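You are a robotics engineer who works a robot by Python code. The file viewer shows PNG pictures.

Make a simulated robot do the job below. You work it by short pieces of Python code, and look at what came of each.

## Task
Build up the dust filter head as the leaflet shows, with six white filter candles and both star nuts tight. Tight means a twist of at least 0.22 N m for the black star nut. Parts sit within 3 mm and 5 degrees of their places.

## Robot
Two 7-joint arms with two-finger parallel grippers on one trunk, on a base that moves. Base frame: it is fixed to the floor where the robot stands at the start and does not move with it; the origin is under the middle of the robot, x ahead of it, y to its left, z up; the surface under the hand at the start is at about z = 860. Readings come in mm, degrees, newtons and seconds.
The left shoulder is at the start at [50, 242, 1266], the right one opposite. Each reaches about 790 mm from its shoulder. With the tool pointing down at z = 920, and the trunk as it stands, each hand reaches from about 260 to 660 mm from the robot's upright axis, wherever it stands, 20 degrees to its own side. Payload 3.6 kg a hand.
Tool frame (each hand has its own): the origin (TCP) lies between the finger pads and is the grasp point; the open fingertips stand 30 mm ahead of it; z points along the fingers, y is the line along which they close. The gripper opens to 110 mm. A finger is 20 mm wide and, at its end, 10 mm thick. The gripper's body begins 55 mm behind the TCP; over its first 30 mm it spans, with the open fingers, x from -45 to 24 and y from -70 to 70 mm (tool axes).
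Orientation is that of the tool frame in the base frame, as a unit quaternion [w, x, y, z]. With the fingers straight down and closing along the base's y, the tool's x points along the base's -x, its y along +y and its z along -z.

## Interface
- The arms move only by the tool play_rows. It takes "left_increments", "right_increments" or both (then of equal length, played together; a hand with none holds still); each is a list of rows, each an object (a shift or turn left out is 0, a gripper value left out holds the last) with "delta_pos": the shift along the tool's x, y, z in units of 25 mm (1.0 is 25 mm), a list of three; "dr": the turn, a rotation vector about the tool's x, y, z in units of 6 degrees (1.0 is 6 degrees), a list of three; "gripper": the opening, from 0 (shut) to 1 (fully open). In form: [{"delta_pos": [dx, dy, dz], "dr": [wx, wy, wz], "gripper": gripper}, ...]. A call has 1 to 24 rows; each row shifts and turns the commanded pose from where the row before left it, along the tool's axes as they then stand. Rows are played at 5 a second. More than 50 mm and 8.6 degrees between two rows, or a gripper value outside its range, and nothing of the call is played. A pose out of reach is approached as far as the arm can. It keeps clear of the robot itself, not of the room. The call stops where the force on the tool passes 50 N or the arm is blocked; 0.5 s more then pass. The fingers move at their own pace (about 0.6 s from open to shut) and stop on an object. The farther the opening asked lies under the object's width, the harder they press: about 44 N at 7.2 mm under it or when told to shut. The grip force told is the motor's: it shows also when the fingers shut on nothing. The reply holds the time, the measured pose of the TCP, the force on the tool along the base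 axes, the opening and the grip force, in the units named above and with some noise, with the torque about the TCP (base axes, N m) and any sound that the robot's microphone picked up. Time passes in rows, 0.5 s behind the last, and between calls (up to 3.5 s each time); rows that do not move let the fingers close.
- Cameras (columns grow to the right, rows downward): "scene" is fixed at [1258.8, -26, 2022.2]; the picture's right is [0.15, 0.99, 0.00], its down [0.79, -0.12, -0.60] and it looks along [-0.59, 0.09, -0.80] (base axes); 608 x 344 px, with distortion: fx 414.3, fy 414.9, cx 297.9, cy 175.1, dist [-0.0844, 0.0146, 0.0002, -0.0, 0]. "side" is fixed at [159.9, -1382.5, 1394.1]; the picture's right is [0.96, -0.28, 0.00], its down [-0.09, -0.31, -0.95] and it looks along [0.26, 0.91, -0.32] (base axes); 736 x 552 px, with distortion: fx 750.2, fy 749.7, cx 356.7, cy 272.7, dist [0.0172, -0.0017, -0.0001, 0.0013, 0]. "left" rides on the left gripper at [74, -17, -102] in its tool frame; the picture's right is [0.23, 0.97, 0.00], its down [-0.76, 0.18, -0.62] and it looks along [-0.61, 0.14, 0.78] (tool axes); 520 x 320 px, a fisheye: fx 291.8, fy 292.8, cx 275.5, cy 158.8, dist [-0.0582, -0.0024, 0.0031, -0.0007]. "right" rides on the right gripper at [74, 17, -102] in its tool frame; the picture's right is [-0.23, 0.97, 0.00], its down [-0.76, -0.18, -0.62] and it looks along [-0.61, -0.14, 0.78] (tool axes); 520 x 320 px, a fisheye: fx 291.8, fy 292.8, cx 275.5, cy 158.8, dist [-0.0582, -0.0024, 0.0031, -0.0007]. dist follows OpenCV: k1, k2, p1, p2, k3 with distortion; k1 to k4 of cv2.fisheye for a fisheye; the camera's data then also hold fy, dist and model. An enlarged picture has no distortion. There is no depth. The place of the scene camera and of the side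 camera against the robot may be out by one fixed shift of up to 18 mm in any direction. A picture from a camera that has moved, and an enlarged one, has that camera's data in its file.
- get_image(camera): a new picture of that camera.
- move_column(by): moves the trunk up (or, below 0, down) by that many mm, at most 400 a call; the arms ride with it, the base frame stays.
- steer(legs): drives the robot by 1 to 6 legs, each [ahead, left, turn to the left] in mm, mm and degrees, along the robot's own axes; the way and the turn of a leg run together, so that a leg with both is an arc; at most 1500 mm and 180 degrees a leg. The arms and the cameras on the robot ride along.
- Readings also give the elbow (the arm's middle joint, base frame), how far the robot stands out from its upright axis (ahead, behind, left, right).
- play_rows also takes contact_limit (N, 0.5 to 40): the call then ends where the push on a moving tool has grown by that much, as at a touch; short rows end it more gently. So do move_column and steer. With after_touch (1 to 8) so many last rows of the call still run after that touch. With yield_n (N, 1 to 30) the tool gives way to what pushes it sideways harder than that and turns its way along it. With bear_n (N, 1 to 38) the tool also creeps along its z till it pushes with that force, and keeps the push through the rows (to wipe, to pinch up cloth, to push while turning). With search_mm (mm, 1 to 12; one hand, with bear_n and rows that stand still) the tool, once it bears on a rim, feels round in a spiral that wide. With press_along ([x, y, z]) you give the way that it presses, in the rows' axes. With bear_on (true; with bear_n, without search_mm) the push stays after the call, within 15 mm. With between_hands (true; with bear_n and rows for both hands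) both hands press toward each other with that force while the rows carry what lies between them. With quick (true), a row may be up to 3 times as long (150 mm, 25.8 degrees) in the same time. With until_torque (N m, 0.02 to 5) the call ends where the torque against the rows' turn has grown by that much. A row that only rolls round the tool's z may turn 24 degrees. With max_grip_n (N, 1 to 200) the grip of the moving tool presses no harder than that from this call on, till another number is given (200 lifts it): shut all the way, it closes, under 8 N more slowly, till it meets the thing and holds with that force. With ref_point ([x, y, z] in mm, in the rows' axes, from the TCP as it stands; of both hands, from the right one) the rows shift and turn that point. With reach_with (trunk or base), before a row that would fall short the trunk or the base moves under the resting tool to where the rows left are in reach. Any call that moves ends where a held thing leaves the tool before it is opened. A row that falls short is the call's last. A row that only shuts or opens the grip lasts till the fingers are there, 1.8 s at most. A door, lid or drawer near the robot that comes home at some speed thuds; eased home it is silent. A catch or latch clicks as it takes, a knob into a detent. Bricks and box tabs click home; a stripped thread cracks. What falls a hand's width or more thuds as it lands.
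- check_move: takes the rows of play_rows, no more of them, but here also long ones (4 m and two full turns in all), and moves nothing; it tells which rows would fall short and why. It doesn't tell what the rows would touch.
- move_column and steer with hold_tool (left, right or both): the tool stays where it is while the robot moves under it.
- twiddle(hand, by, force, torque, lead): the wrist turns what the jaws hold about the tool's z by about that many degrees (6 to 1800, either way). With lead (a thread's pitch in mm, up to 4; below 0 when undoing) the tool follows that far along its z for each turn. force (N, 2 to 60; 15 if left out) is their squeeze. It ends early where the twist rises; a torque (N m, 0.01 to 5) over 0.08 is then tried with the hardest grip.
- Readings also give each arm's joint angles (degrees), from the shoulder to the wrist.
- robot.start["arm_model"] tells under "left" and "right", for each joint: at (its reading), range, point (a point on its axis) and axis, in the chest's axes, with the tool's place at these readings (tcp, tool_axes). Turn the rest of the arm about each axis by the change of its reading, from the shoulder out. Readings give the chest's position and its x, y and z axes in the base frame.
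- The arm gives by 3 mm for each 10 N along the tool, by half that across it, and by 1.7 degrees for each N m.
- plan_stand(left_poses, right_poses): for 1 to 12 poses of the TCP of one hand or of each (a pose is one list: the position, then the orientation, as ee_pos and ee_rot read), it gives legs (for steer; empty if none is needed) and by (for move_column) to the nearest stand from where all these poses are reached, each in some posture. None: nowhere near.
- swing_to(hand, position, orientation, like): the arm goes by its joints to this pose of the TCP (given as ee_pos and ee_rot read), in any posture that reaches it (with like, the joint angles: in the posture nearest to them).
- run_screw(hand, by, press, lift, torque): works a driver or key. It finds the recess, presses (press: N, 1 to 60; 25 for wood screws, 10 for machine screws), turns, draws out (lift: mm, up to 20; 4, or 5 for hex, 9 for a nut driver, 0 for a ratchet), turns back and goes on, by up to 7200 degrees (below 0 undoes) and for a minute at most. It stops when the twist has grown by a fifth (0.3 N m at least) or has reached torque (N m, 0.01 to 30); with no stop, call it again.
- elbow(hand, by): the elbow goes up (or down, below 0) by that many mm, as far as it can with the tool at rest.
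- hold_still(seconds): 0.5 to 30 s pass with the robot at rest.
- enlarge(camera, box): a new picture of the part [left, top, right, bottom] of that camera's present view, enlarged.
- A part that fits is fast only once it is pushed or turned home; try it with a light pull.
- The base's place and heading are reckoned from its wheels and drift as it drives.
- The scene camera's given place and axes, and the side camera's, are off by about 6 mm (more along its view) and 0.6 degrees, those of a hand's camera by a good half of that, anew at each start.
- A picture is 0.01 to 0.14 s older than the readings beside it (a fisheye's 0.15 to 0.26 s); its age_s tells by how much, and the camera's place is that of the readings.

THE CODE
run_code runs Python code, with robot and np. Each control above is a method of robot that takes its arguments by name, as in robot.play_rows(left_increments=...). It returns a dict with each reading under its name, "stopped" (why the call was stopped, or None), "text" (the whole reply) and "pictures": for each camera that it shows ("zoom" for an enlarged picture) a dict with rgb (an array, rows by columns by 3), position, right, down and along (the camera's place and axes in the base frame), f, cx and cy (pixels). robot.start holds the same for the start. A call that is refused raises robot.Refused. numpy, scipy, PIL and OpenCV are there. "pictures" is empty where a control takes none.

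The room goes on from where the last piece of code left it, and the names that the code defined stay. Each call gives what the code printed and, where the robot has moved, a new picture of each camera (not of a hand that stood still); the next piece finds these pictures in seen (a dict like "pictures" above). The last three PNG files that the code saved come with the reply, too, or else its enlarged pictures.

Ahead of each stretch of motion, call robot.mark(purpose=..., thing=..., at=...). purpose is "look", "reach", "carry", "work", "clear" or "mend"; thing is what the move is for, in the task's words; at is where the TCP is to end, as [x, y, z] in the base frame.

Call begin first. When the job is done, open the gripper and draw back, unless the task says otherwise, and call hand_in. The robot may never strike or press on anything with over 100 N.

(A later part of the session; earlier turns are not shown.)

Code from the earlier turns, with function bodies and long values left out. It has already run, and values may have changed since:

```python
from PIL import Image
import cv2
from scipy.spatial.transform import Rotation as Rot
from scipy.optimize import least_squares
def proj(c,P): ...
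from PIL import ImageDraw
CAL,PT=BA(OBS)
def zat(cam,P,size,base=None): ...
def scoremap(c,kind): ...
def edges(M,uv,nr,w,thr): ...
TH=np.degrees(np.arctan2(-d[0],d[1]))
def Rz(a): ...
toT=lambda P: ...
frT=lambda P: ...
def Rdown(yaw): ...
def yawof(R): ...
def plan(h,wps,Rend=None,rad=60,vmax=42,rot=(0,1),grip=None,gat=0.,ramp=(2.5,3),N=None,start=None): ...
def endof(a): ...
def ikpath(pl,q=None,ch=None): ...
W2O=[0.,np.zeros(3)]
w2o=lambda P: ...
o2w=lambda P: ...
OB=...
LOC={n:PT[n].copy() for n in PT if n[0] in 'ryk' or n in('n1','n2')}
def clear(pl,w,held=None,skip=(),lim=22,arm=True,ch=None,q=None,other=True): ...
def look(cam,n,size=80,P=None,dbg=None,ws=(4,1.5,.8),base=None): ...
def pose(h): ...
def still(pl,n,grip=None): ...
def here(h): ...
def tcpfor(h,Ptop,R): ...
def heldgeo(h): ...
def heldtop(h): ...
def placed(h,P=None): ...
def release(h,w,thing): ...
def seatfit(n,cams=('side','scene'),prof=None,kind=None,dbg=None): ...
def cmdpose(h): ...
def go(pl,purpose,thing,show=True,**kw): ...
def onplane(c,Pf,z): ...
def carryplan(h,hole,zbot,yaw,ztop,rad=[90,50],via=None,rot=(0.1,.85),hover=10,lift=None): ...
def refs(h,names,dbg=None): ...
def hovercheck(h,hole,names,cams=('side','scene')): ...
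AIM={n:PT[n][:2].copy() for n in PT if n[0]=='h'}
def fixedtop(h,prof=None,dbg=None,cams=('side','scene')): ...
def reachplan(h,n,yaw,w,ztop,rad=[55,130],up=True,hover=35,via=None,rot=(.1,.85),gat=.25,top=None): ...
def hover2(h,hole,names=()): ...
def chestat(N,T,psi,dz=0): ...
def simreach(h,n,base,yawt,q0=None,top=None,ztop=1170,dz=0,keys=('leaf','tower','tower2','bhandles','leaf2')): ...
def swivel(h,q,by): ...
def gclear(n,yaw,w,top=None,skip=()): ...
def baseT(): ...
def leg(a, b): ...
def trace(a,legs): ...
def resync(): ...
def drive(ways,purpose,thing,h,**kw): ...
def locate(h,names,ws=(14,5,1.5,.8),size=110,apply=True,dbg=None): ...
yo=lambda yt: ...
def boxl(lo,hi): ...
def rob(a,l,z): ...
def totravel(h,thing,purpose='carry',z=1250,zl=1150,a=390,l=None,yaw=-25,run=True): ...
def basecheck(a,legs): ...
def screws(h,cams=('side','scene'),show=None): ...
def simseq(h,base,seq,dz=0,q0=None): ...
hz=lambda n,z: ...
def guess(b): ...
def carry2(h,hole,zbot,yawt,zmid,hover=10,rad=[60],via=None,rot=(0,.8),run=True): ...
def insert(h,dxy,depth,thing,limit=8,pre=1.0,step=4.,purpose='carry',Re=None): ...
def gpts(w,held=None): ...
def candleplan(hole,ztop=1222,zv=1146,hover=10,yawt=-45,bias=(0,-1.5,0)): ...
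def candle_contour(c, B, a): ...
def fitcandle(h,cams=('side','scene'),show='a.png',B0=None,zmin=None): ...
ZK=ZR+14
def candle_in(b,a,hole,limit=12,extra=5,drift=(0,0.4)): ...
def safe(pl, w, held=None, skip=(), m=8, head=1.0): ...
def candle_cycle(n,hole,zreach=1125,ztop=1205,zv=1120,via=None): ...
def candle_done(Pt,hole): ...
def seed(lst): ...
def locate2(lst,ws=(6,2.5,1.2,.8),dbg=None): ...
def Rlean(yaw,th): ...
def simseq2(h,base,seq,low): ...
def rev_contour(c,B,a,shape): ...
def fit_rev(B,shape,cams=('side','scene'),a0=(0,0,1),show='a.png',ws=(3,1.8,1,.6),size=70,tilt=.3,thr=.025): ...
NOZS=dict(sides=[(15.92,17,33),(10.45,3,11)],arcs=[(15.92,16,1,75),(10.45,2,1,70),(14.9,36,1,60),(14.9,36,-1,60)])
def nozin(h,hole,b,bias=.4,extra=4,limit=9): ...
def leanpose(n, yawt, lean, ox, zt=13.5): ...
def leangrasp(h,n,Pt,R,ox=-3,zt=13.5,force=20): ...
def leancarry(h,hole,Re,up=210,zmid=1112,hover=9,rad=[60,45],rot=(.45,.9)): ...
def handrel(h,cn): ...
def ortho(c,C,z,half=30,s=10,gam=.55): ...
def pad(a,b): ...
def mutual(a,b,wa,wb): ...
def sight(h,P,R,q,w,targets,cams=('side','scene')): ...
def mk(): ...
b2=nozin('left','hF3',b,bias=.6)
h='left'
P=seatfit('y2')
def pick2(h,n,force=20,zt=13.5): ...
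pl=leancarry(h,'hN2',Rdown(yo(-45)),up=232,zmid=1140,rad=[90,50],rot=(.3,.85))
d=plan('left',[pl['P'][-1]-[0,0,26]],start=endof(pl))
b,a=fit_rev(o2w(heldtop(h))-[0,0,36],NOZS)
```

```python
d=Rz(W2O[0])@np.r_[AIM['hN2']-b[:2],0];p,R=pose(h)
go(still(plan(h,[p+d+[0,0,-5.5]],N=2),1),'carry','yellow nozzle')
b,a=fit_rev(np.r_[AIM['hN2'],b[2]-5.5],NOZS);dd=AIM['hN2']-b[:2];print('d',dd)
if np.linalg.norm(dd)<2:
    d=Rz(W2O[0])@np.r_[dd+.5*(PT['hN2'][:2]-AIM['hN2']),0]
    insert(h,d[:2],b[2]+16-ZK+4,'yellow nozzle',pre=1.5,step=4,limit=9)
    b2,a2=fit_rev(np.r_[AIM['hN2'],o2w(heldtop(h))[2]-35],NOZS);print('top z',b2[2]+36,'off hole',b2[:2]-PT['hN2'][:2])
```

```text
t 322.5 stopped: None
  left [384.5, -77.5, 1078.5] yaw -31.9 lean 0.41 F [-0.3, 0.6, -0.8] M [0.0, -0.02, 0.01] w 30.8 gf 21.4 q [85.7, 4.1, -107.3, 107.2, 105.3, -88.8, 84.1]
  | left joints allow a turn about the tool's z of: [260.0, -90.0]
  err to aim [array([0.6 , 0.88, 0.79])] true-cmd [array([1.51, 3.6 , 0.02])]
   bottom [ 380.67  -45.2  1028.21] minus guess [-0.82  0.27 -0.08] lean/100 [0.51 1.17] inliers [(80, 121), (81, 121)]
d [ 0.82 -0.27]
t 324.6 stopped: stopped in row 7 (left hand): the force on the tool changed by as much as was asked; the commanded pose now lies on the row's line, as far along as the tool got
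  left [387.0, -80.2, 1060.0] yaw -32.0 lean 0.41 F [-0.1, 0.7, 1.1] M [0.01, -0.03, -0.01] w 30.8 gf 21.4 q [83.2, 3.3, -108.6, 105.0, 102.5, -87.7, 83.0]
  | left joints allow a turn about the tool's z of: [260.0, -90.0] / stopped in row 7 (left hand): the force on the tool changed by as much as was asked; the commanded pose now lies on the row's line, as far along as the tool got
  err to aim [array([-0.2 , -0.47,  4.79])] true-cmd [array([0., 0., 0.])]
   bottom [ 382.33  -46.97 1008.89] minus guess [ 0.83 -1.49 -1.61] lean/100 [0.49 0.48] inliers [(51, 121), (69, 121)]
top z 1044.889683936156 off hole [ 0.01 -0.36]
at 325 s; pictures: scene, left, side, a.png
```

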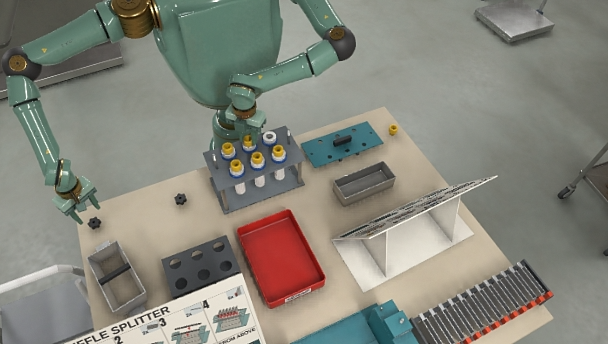

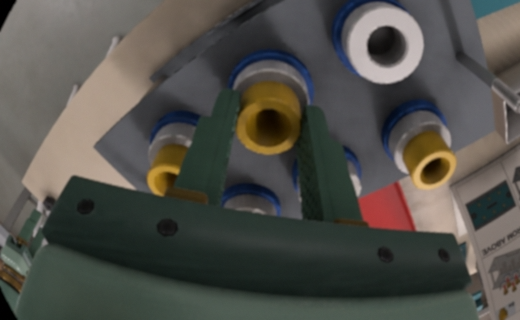

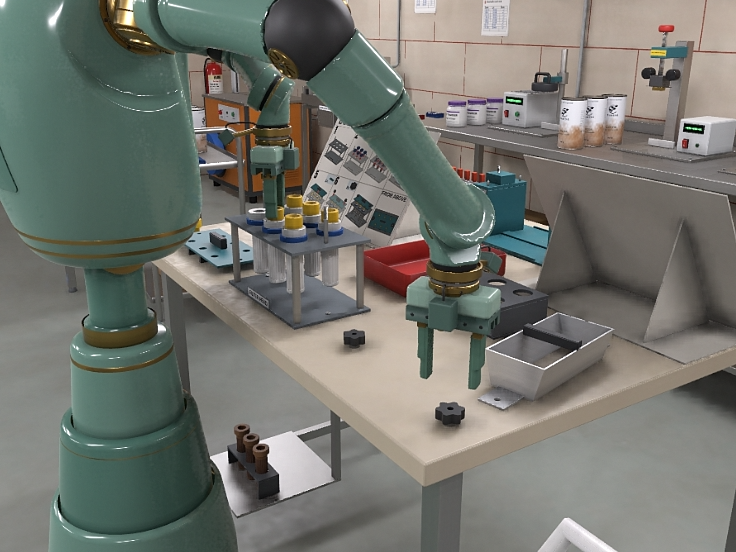

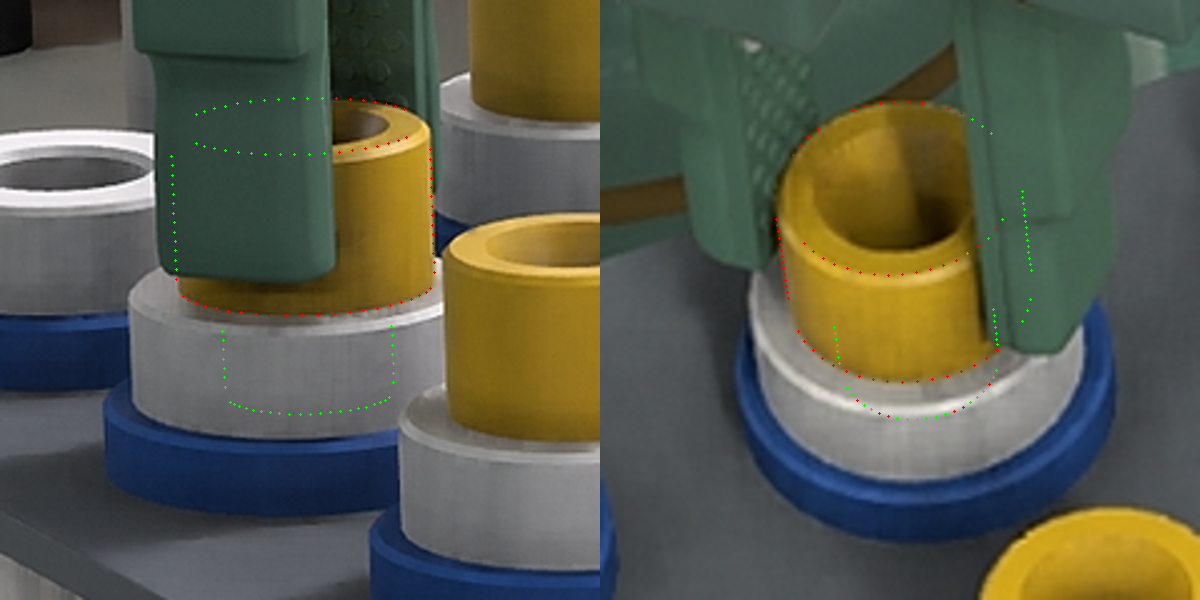

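```python
placed('left',b2+[0,0,36]);release(h,46,'yellow nozzle')
p,R=cmdpose(h);via=[w2o(frT([372,40,1135]))]
Th=w2o(LOC['y4']+[0,0,13.5+35])
pl=still(plan(h,[[p[0],p[1],1135]]+via+[Th+[0,0,95],Th],Rdown(yo(-45)),grip=48,gat=.25,rad=[35,90,70],start=(p,R),ramp=(2.5,3.5)),1)
clear(pl,46,skip=('y3',));safe(pl,46,skip=('y3',),m=12)
go(pl,'reach','yellow nozzle')
P=seatfit('y3');print(P[:2]-PT['hN2'][:2])
pick2(h,'y4')
```

```text
q end [  69.   71. -111.   83.  101.  -56.  -18.] ikerr 0.0
  rows 21 clear: [(4.1, 'fing', 'kF2', 'row 0.0'), (17.9, 'fing', 'r3', 'row 0.0'), (19.8, 'fing', 'y4', 'row 20.0'), (21.4, 'fing', 'kF1', 'row 0.0'), (421, 'hand', 'other hand', '')]
t 329.4 stopped: None
  left [304.6, 461.3, 946.7] yaw -32.0 lean 0.26 F [0.3, 0.1, -0.6] M [0.05, 0.0, 0.0] w 47.9 gf 0.1 q [69.3, 70.5, -110.6, 82.4, 102.1, -55.9, -18.5]
  | left joints allow a turn about the tool's z of: [150.0, -190.0]
  err to aim [array([ 3.96,  0.33, -1.55])] true-cmd [array([ 3.96,  0.33, -1.55])]
   side [ 0.13 -0.02  0.  ] (-0.14, 0.24, 60)
   scene [ 0.25 -0.03 -0.23] (-0.45, 0.08, 78)
y3 at [ 382.55  -46.96 1044.8 ] off [ 0.22  0.   -0.09] [0.1, 0.1]
[ 0.23 -0.36]
left y4 across [-0.23 -1.33  0.15] on z [-0.16 -1.36] (-0.31, 0.03, 90)
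  q end [  65.   66. -111.   77.  102.  -50.  -21.] ikerr 0.0
  rows 3 clear: []
t 331.9 stopped: None
  left [300.1, 458.8, 915.3] yaw -32.2 lean 0.32 F [0.0, 0.6, 0.8] M [-0.06, -0.01, 0.03] w 29.9 gf 16.9 q [64.7, 67.0, -110.7, 77.9, 100.8, -50.7, -20.2]
  | left joints allow a turn about the tool's z of: [150.0, -190.0]
  err to aim [array([-2.55,  0.13,  1.42])] true-cmd [array([ 1.42,  0.45, -0.13])]
held guess ('y4', array([-0.77,  1.21, 14.93]))
hand cam [-1.18 -0.73 -0.55] (-0.06, 0.06, 80)
held ('y4', array([ 0.19, -0.1 , 14.93]))
at 332 s; pictures: scene, left, side, a.png
```

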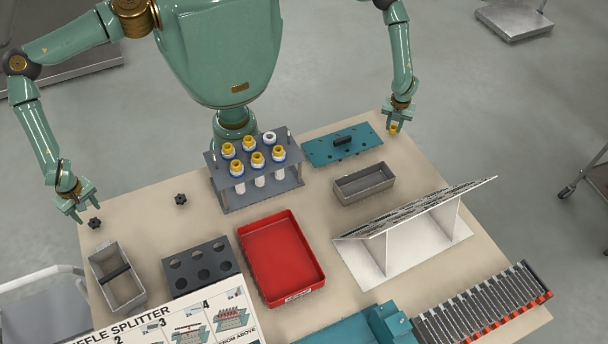

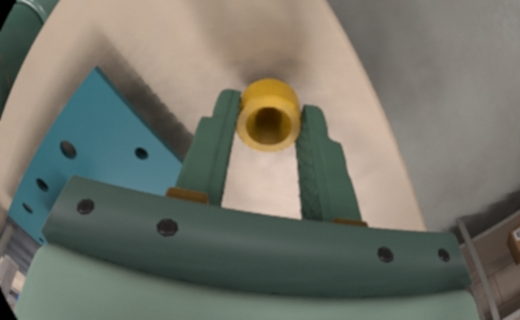

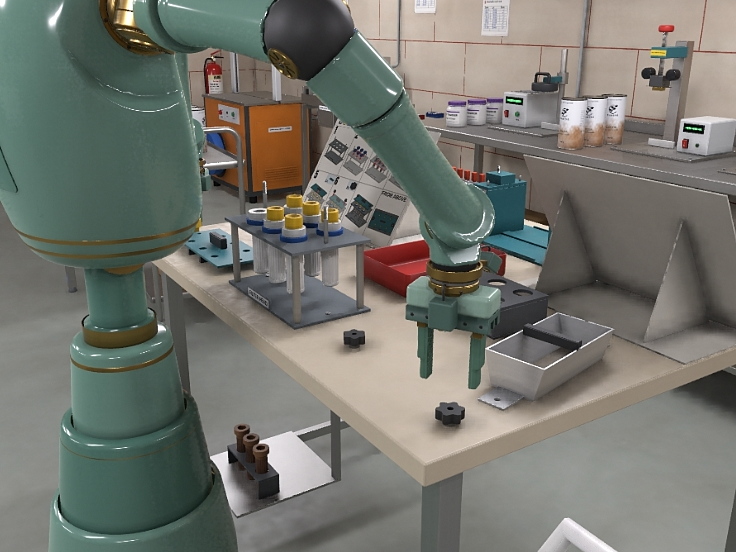

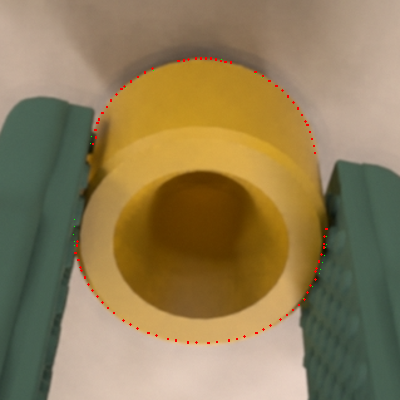

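```python
p,R=cmdpose(h);Re=Rdown(yo(-55));T=tcpfor(h,w2o(np.r_[AIM['hN3'],ZK+9+36]),Re)+[0,-1.5,0]
pl=still(plan(h,[p+[0,0,90],w2o(frT([362,70,1140])),[T[0],T[1],1140],T],Re,rad=[70,90,45],rot=(.2,.8),start=(p,R),ramp=(2.5,4)),2)
clear(pl,31,heldgeo(h),skip=('y4','table'));safe(pl,31,heldgeo(h),skip=('y4','table','kF3'),m=14)
d=plan('left',[pl['P'][-1]-[0,0,26]],start=endof(pl));clear(d,46,skip=('y4','kF3'),other=False,q=ikpath(pl)[-1][0])
go(pl,'carry','yellow nozzle')
b,a=fit_rev(o2w(heldtop(h))-[0,0,36],NOZS);print('d',AIM['hN3']-b[:2])
```

```text
q end [  86.   17. -107.  118.  103.  -91.   73.] ikerr 0.0
  rows 20 clear: [(9.0, 'held', 'kF3', 'row 18.0'), (496, 'hand', 'other hand', '')]
  q end [  82.   16. -109.  116.   99.  -89.   72.] ikerr 0.0
  rows 1 clear: [(17.9, 'fing', 'r4', 'row 1.0'), (20.1, 'fing', 'sL', 'row 0.7')]
t 336.0 stopped: None
  left [369.2, -8.8, 1085.4] yaw -41.7 lean 0.16 F [-1.5, 0.3, -0.3] M [-0.02, -0.05, 0.0] w 29.9 gf 16.7 q [87.1, 17.1, -108.2, 118.3, 103.0, -89.3, 72.6]
  | left joints allow a turn about the tool's z of: [250.0, -100.0]
  err to aim [array([-0.44,  2.15, -1.28])] true-cmd [array([-0.44,  2.15, -1.28])]
   bottom [ 362.26   23.28 1033.78] minus guess [-0.16  1.79  1.36] lean/100 [0.11 0.36] inliers [(76, 121), (74, 121)]
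d [ 0.62 -2.38]
at 336 s; pictures: scene, left, side, a.png
```

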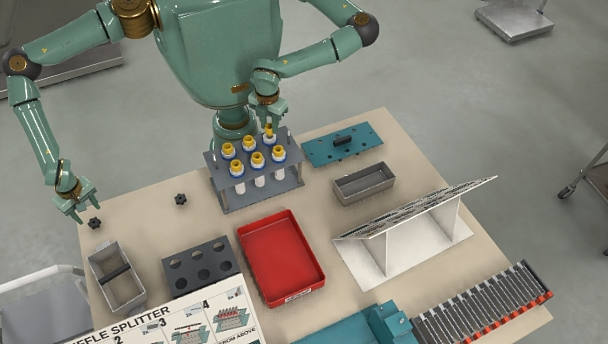

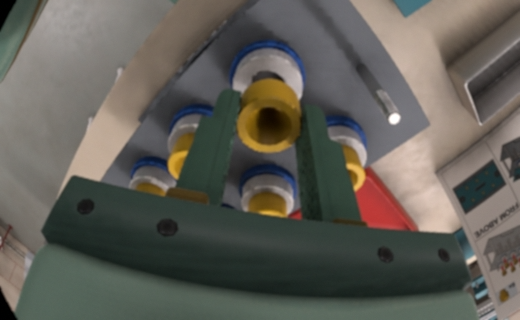

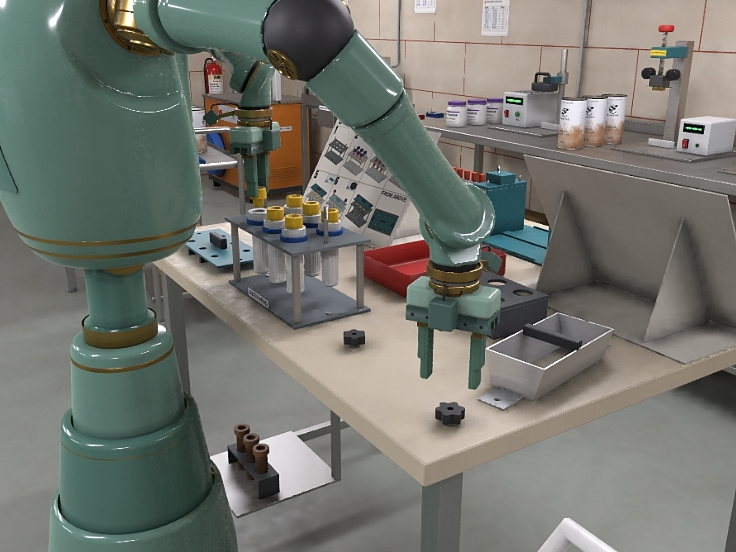

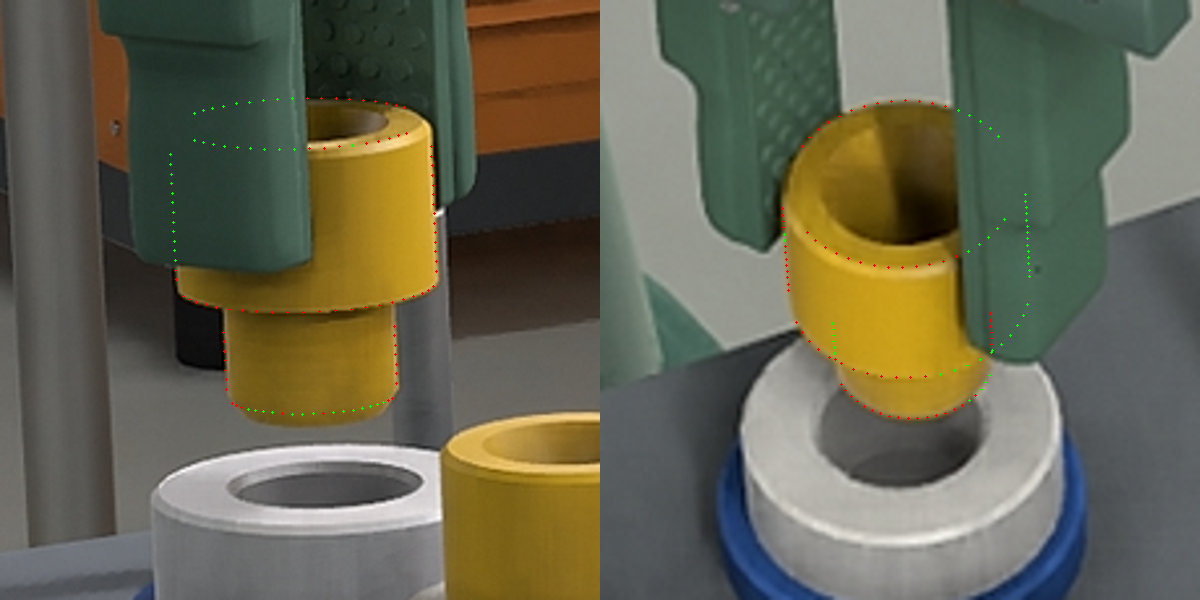

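```python
b2=nozin('left','hN3',b,bias=0)
```

```text
shift [ 0.5  -2.41]
t 338.4 stopped: stopped in row 8 (left hand): the force on the tool changed by as much as was asked; the commanded pose now lies on the row's line, as far along as the tool got
  left [371.7, -14.4, 1058.8] yaw -41.7 lean 0.00 F [-0.7, 0.8, 1.2] M [0.02, 0.01, -0.02] w 29.9 gf 16.5 q [83.8, 15.7, -109.6, 115.5, 99.2, -88.0, 71.8]
  | left joints allow a turn about the tool's z of: [250.0, -100.0] / stopped in row 8 (left hand): the force on the tool changed by as much as was asked; the commanded pose now lies on the row's line, as far along as the tool got
  err to aim [array([ 1.26, -3.61,  4.62])] true-cmd [array([0., 0., 0.])]
   bottom [ 363.34   18.44 1008.82] minus guess [ 0.45 -2.46 -0.13] lean/100 [0.5  0.41] inliers [(52, 121), (68, 121)]
top z 1044.8249700978913 off hole [ 0.3  -2.08]
at 338 s; pictures: scene, left, side, a.png
```

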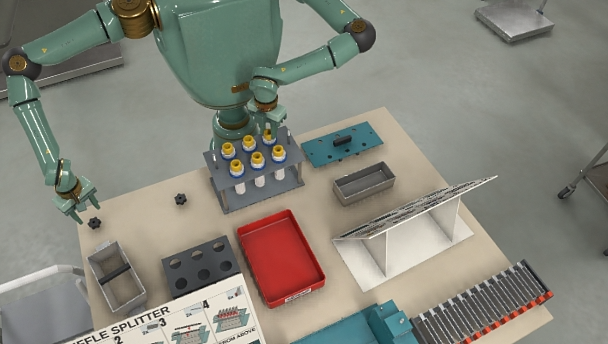

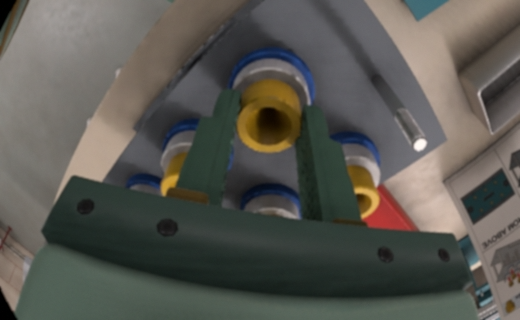

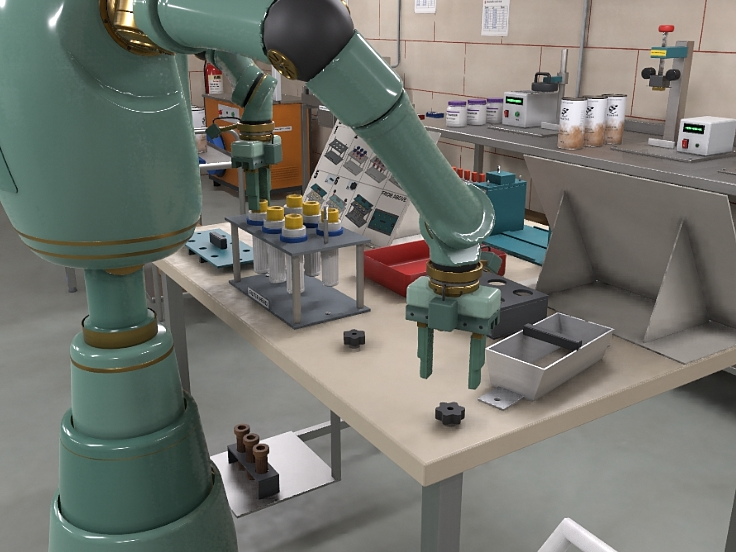

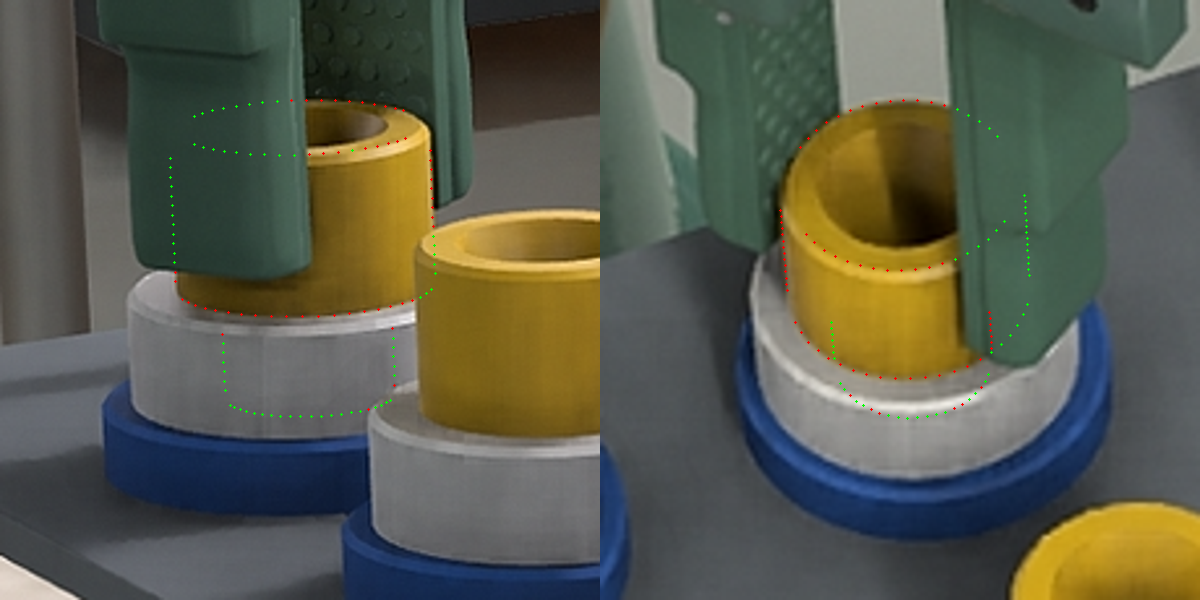

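```python
Pc=frT([371,185.5,881])
cs=zat('scene',Pc,200);cd=zat('side',Pc,260)
Image.fromarray(cs['rgb']).resize((1216,688),Image.BICUBIC).save('a.png');Image.fromarray(cd['rgb']).resize((1104,828),Image.BICUBIC).save('b.png')
def ortho2(c,C,z,hn,ht,s=4,gam=.7):
    X,Y=np.meshgrid(np.arange(-ht,ht,1/s),np.arange(-hn,hn,1/s));Pt=frT(np.c_[C[0]-Y.ravel(),C[1]-X.ravel(),np.full(X.size,z)])
    uv=proj(c,Pt).astype(np.float32);I=cv2.remap(c['rgb'],uv[:,0].reshape(X.shape),uv[:,1].reshape(X.shape),cv2.INTER_CUBIC)
    return (255*(I/255.)**gam).astype(np.uint8)
Image.fromarray(np.r_[ortho2(cs,[371,185.5],881,75,155),ortho2(cd,[371,185.5],881,75,155)]).save('c.png')
```

```text
at 338 s; pictures: a.png, b.png, c.png
```

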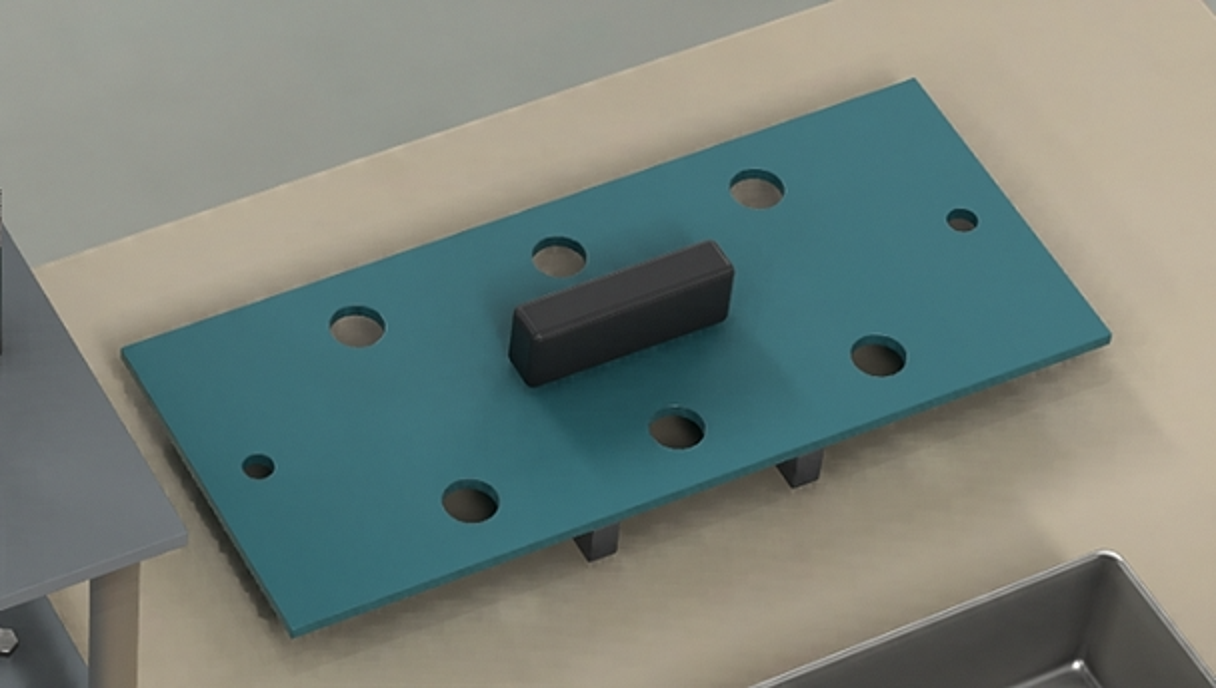

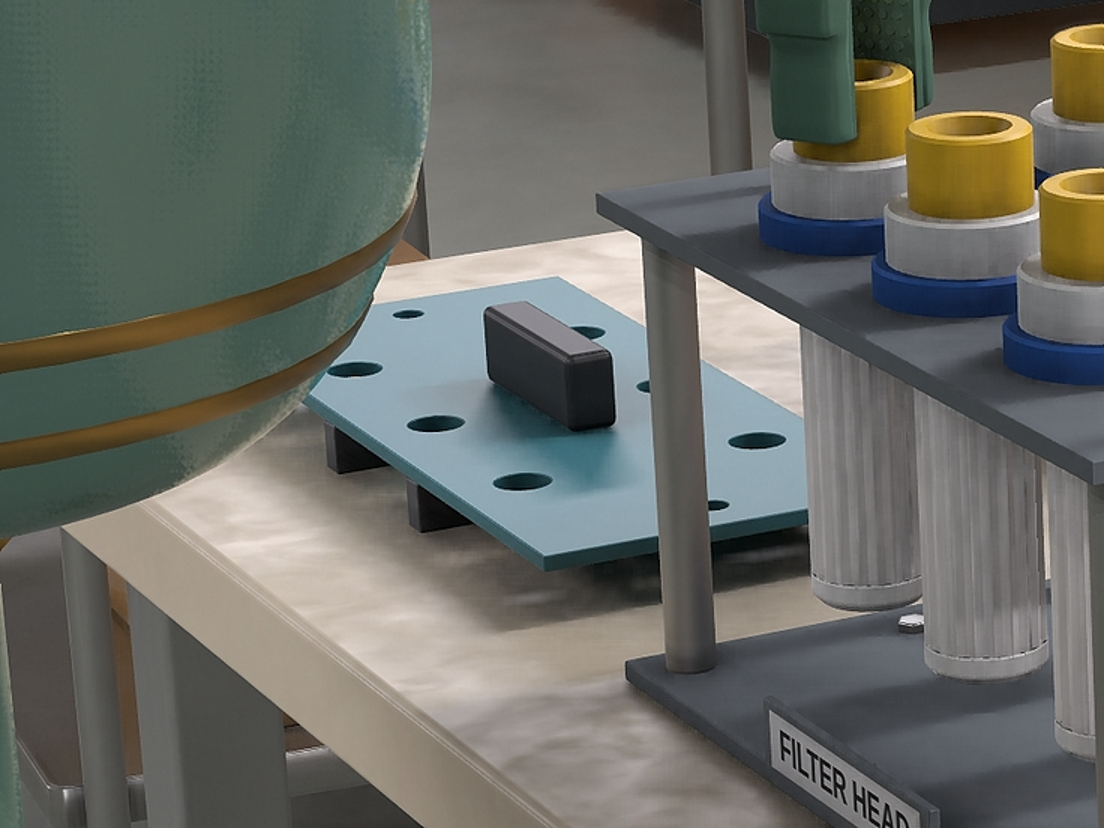

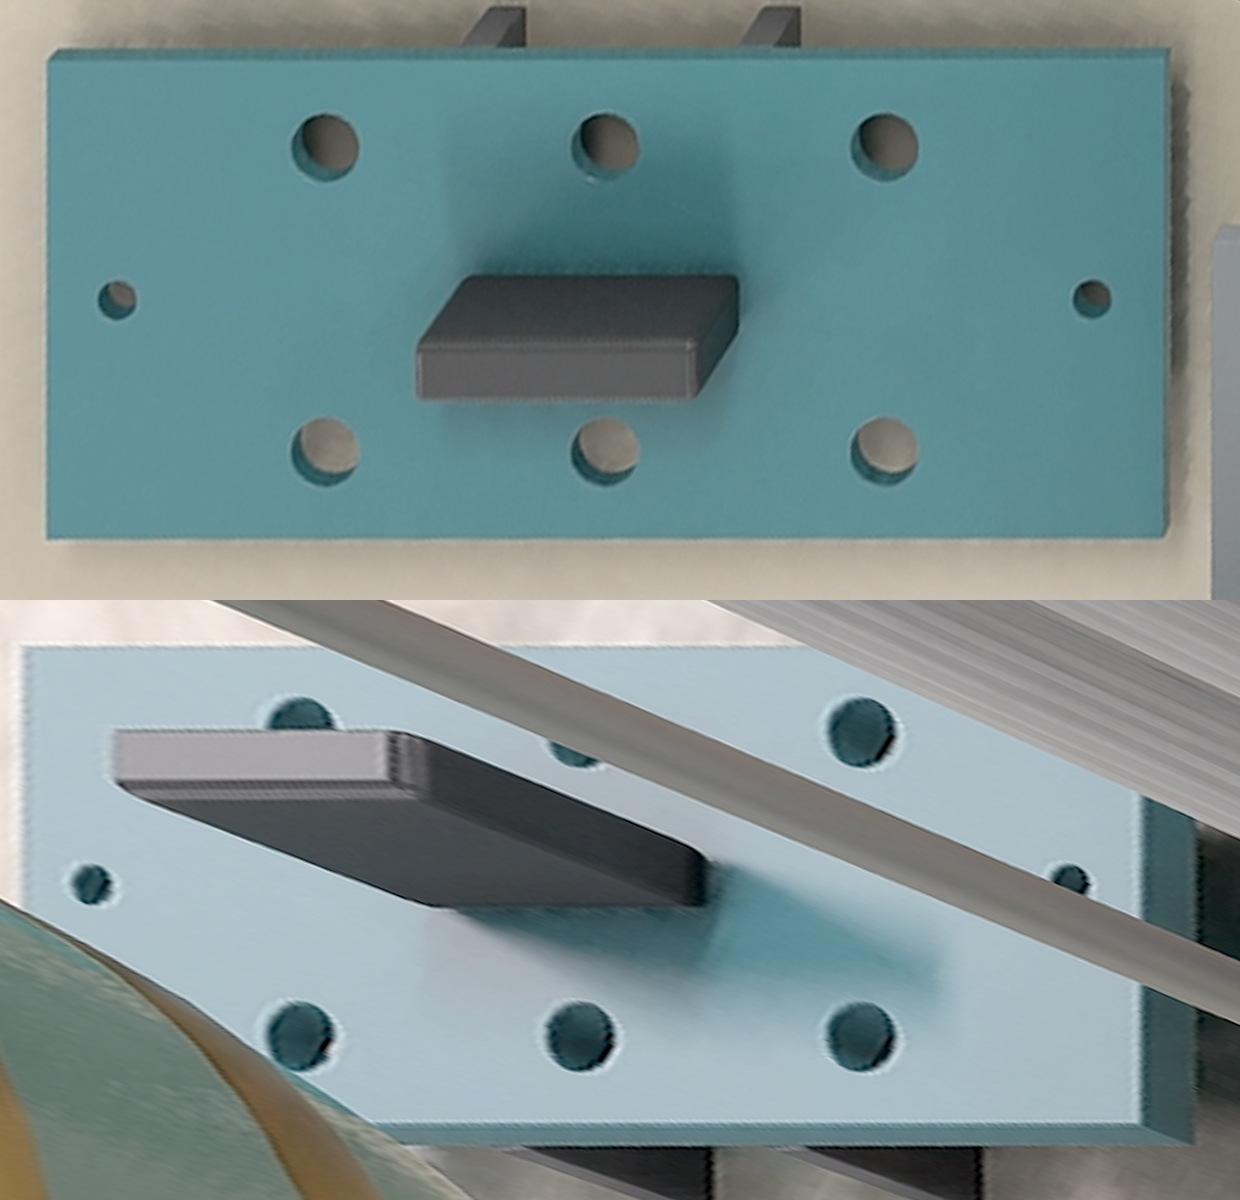

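```python
PD=dict(a=38.,b=70.,s=122.,r1=8.5,r2=4.8,hw=60.,hl=139.5,t=5.)
def platemodel(D):
    th=np.linspace(0,2*np.pi,28,endpoint=False);U2=np.c_[np.cos(th),np.sin(th),0*th];Tg=np.c_[-np.sin(th),np.cos(th),0*th];X=[];TG=[];ID=[]
    cs=[(sa*D['a'],k*D['b'],D['r1']) for sa in(-1,1) for k in(-1,0,1)]+[(0,-D['s'],D['r2']),(0,D['s'],D['r2'])]
    for i,(n,t,r) in enumerate(cs): X.append(U2*r+[n,t,0]);TG.append(Tg);ID+=[i]*len(th)
    for s in(-1,1):
        u=np.linspace(-D['hl']+3,D['hl']-3,50);X.append(np.c_[0*u+s*D['hw'],u,0*u]);TG.append(np.tile([0,1.,0],(50,1)));ID+=[10+(s>0)]*50
        u=np.linspace(-D['hw']+3,D['hw']-3,24);X.append(np.c_[u,0*u+s*D['hl'],0*u]);TG.append(np.tile([1.,0,0],(24,1)));ID+=[12+(s>0)]*24
    return np.concatenate(X),np.concatenate(TG),np.array(ID)
def fitplate(C0,rv0=(0,0,0),cams=('side','scene'),dims=False,ws=(3,1.8,1.,.7),show='a.png',thr=.02,zs=(-95,95),size=130,prior=.02):
    # C0: top middle in table coords; rv0 rotation vector (deg) in table axes
    x=np.r_[C0,rv0].astype(float);x0=x.copy();keys=['a','b','s','r1','r2','hw','hl'] if dims else [];x=np.r_[x,[PD[k] for k in keys]]
    CS=[zat(cam,frT(np.array(C0,float)+[0,t,0]),size) for cam in cams for t in zs];Ms=[scoremap(c,'rgb') for c in CS]
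    def geo(x):
        D=dict(PD);D.update(dict(zip(keys,x[6:])));X,TG,ID=platemodel(D);R=Rot.from_rotvec(np.radians(x[3:6])).as_matrix();return X@R.T+x[:3],TG@R.T,ID,R,D
    def mod(c,x):
        X,TG,ID,R,D=geo(x);return proj(c,frT(X))
    for w in ws:
        DD=[]
        for c,M in zip(CS,Ms):
            X,TG,ID,R,D=geo(x);uv=proj(c,frT(X));t2=proj(c,frT(X+.1*TG))-uv;n2=np.c_[t2[:,1],-t2[:,0]];n2/=np.linalg.norm(n2,axis=1)[:,None]
            ppm=c['f']/((frT(x[:3])-c['position'])@c['along']);E,ok=edges(M,uv,n2,max(w*ppm,1.8),thr)
            v=R.T@(toT(c['position'])-x[:3])
            # outer edges that face the camera have a second edge close by: leave them out
            for i,nv in((10,-v[0]),(11,v[0]),(12,-v[1]),(13,v[1])):
                if nv>(D['hw'] if i<12 else D['hl']): ok&=ID!=i
            DD.append((c,E,ok,n2,ppm))
        fs=max(w/6,.12)
        def f(x):
            r=np.concatenate([((mod(c,x)-E)*n2).sum(1)[ok]/ppm for c,E,ok,n2,ppm in DD]);return np.r_[fs*np.sign(r)*np.sqrt(np.log1p((r/fs)**2)),(x[:6]-x0)*prior]
        x=least_squares(f,x).x
    ims=[];inl=[]
    for c,E,ok,n2,ppm in DD:
        uv=mod(c,x);r=((uv-E)*n2).sum(1)/ppm;g=ok&(abs(r)<.3);inl.append(int(g.sum()));s=800/c['rgb'].shape[1]
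        im=Image.fromarray(c['rgb']).resize((800,int(c['rgb'].shape[0]*s)),Image.BICUBIC);d=ImageDraw.Draw(im)
        for u,k in zip((uv+.5)*s-.5,g): d.ellipse([u[0]-1,u[1]-1,u[0]+1,u[1]+1],fill=(255,0,0) if k else (255,255,0))
        ims.append(im)
    nz=len(zs);hs=[ims[i*nz].height for i in range(len(cams))];W=Image.new('RGB',(800*nz,sum(hs)))
    for k,i in enumerate(ims): W.paste(i,(800*(k%nz),sum(hs[:k//nz])))
    if show: W.save(show)
    X,TG,ID,R,D=geo(x);print('plate',x[:3].round(2),'rot',x[3:6].round(2),'inl',inl,{k:round(D[k],2) for k in keys})
    return x[:3],R,D
C,Rp,D=fitplate([372.3,188.3,882.9],dims=True)
```

```text
plate [372.43 188.62 883.07] rot [ 0.    0.03 -0.01] inl [217, 220, 240, 210] {'a': np.float64(37.91), 'b': np.float64(69.8), 's': np.float64(121.62), 'r1': np.float64(8.52), 'r2': np.float64(4.83), 'hw': np.float64(59.44), 'hl': np.float64(139.22)}
at 338 s; pictures: a.png
```

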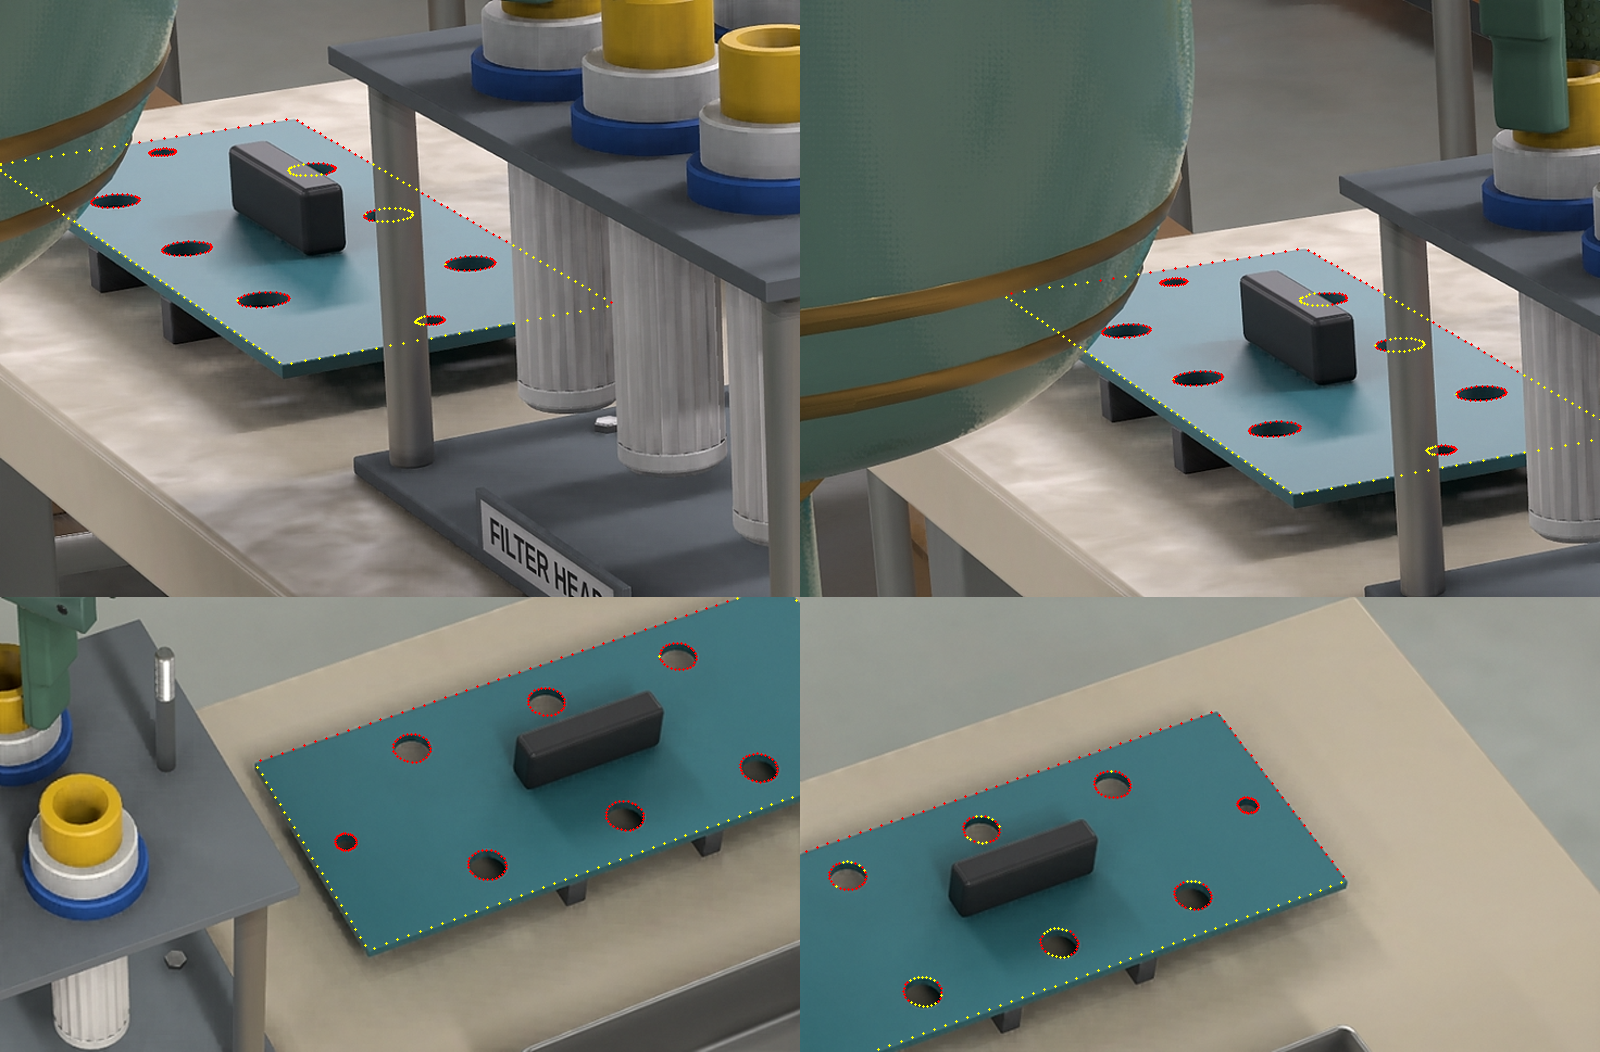

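```python
PD.update({k:float(v) for k,v in D.items()});PC0=C.copy()
def boxlines(lo,hi):
    V=np.array([[x,y,z] for x in(lo[0],hi[0]) for y in(lo[1],hi[1]) for z in(lo[2],hi[2])],float)
    return np.concatenate([np.linspace(V[i],V[j],max(3,int(np.linalg.norm(V[i]-V[j])/2.5))) for i in range(8) for j in range(i) if (V[i]!=V[j]).sum()==1])
def crop(c,P,half,X=None,out=700,gam=.7):
    uv=proj(c,P)[0];ppm=c['f']/((np.array(P)-c['position'])@c['along']);n=int(2*half*ppm);bx=[int(uv[0]-n/2),int(uv[1]-n/2)];s=out/n
    I=(255*(c['rgb']/255.)**gam).astype(np.uint8);im=Image.fromarray(I).crop((bx[0],bx[1],bx[0]+n,bx[1]+n)).resize((out,out),Image.BICUBIC)
    if X is not None:
        d=ImageDraw.Draw(im)
        for u in (proj(c,X)+.5-bx)*s-.5: d.ellipse([u[0]-1,u[1]-1,u[0]+1,u[1]+1],fill=(255,0,0))
    return im
def row(ims,name='a.png'):
    W=Image.new('RGB',(sum(i.width for i in ims),max(i.height for i in ims)));x=0
    for i in ims: W.paste(i,(x,0));x+=i.width
    W.save(name)
Xh=frT(boxlines([-8,-35,0],[8,35,26])+C);Ph=frT(C+[0,0,13])
row([crop(zat(cam,Ph,100),Ph,48,Xh) for cam in('side','scene')])
Pk=frT(C+[-59.4,-139.2,0]);Pk2=frT(C+[59.4,-139.2,0]);Xp=frT(boxlines([-59.44,-139.22,-5],[59.44,139.22,0])+C)
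row([crop(zat('side',Pk,60),Pk,18,Xp),crop(zat('scene',Pk2,60),Pk2,18,Xp)],'b.png')
```

```text
at 338 s; pictures: a.png, b.png
```

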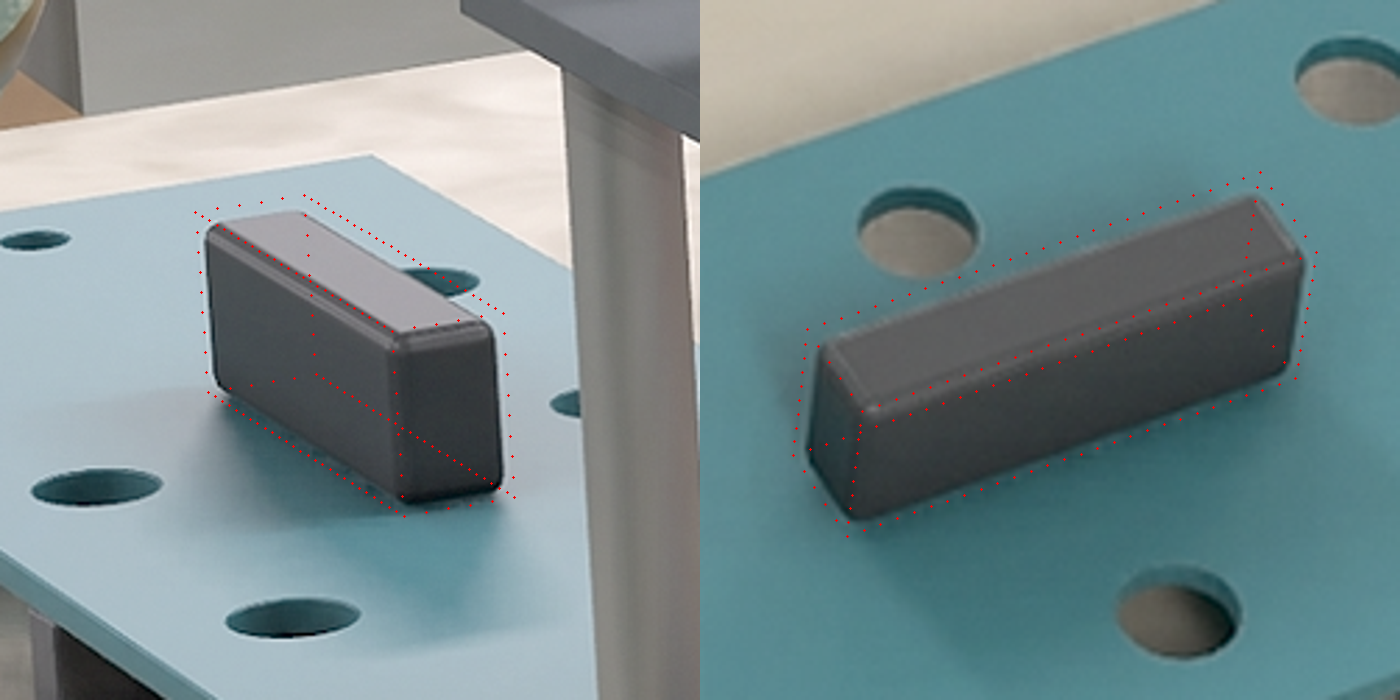

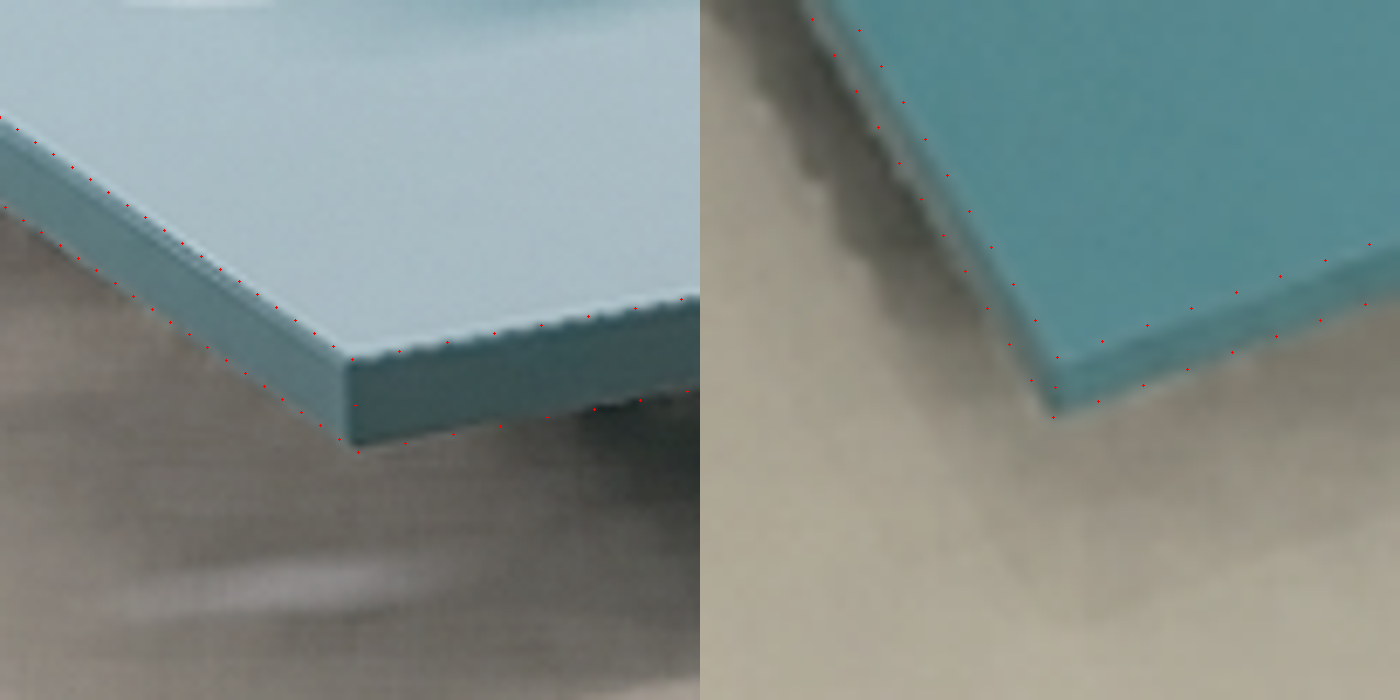

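```python
h='left';p,R=pose(h)
go(plan(h,[p+[-.2,1.5,0]],N=1),'carry','yellow nozzle',show=False)
placed('left',b2+[0,1.2,36]);release(h,46,'yellow nozzle')
OB['plate']=('b',[313,49,861],[432,328,883.1]);OB['handle']=('b',[364.5,153.6,861],[380.5,223.6,907.3])
TH_=w2o(frT([PC0[0],PC0[1],915.0]));Rh=Rdown(yo(-90))
p,R=cmdpose(h);Hh=TH_+[0,0,35]
pl=still(plan(h,[[p[0],p[1],1135],[Hh[0],Hh[1],1135],Hh],Rh,grip=38,gat=.3,rad=[35,110],rot=(.12,.8),start=(p,R),ramp=(2.5,3.5)),2)
clear(pl,46,skip=('y4',));safe(pl,46,skip=('y4',),m=8)
go(pl,'reach','teal plate')
P=seatfit('y4');print(P[:2]-PT['hN3'][:2]);LOC['y4']=P
screws(h,show='a.png')
```

```text
q end [  66.   59. -108.  110.   79.  -69.  -12.] ikerr 0.0
  rows 17 clear: [(4.1, 'fing', 'kF3', 'row 0.0'), (18.1, 'fing', 'r4', 'row 0.0'), (19.6, 'fing', 'handle', 'row 15.0'), (21.9, 'fing', 'kF2', 'row 0.0'), (22.0, 'fing', 'sL', 'row 0.0'), (492, 'hand', 'other hand', '')]
t 342.9 stopped: None
  left [327.2, 259.8, 951.8] yaw -77.1 lean 0.11 F [-0.8, 1.5, -0.7] M [-0.01, 0.02, 0.02] w 38.1 gf 0.0 q [66.4, 59.8, -108.2, 110.3, 79.7, -69.3, -12.5]
  | left joints allow a turn about the tool's z of: [160.0, -180.0]
  err to aim [array([ 0.78,  3.04, -0.16])] true-cmd [array([ 0.78,  3.04, -0.16])]
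   side [-0.13  0.07  0.21] (-0.13, 0.24, 41)
   scene [-0.01  0.53  0.04] (-0.38, 0.07, 87)
y4 at [ 363.31   20.18 1044.9 ] off [-0.03  0.54  0.07] [0.0, 0.0]
[ 0.28 -0.34]
   side 4 screws; offset [-0.15  0.5   2.23] score 0.26
   scene 6 screws; offset [-1.12  0.95  1.34] score 0.15
   true - derived (world) [-0.18  0.65  2.25]
at 343 s; pictures: scene, left, side, a.png
```

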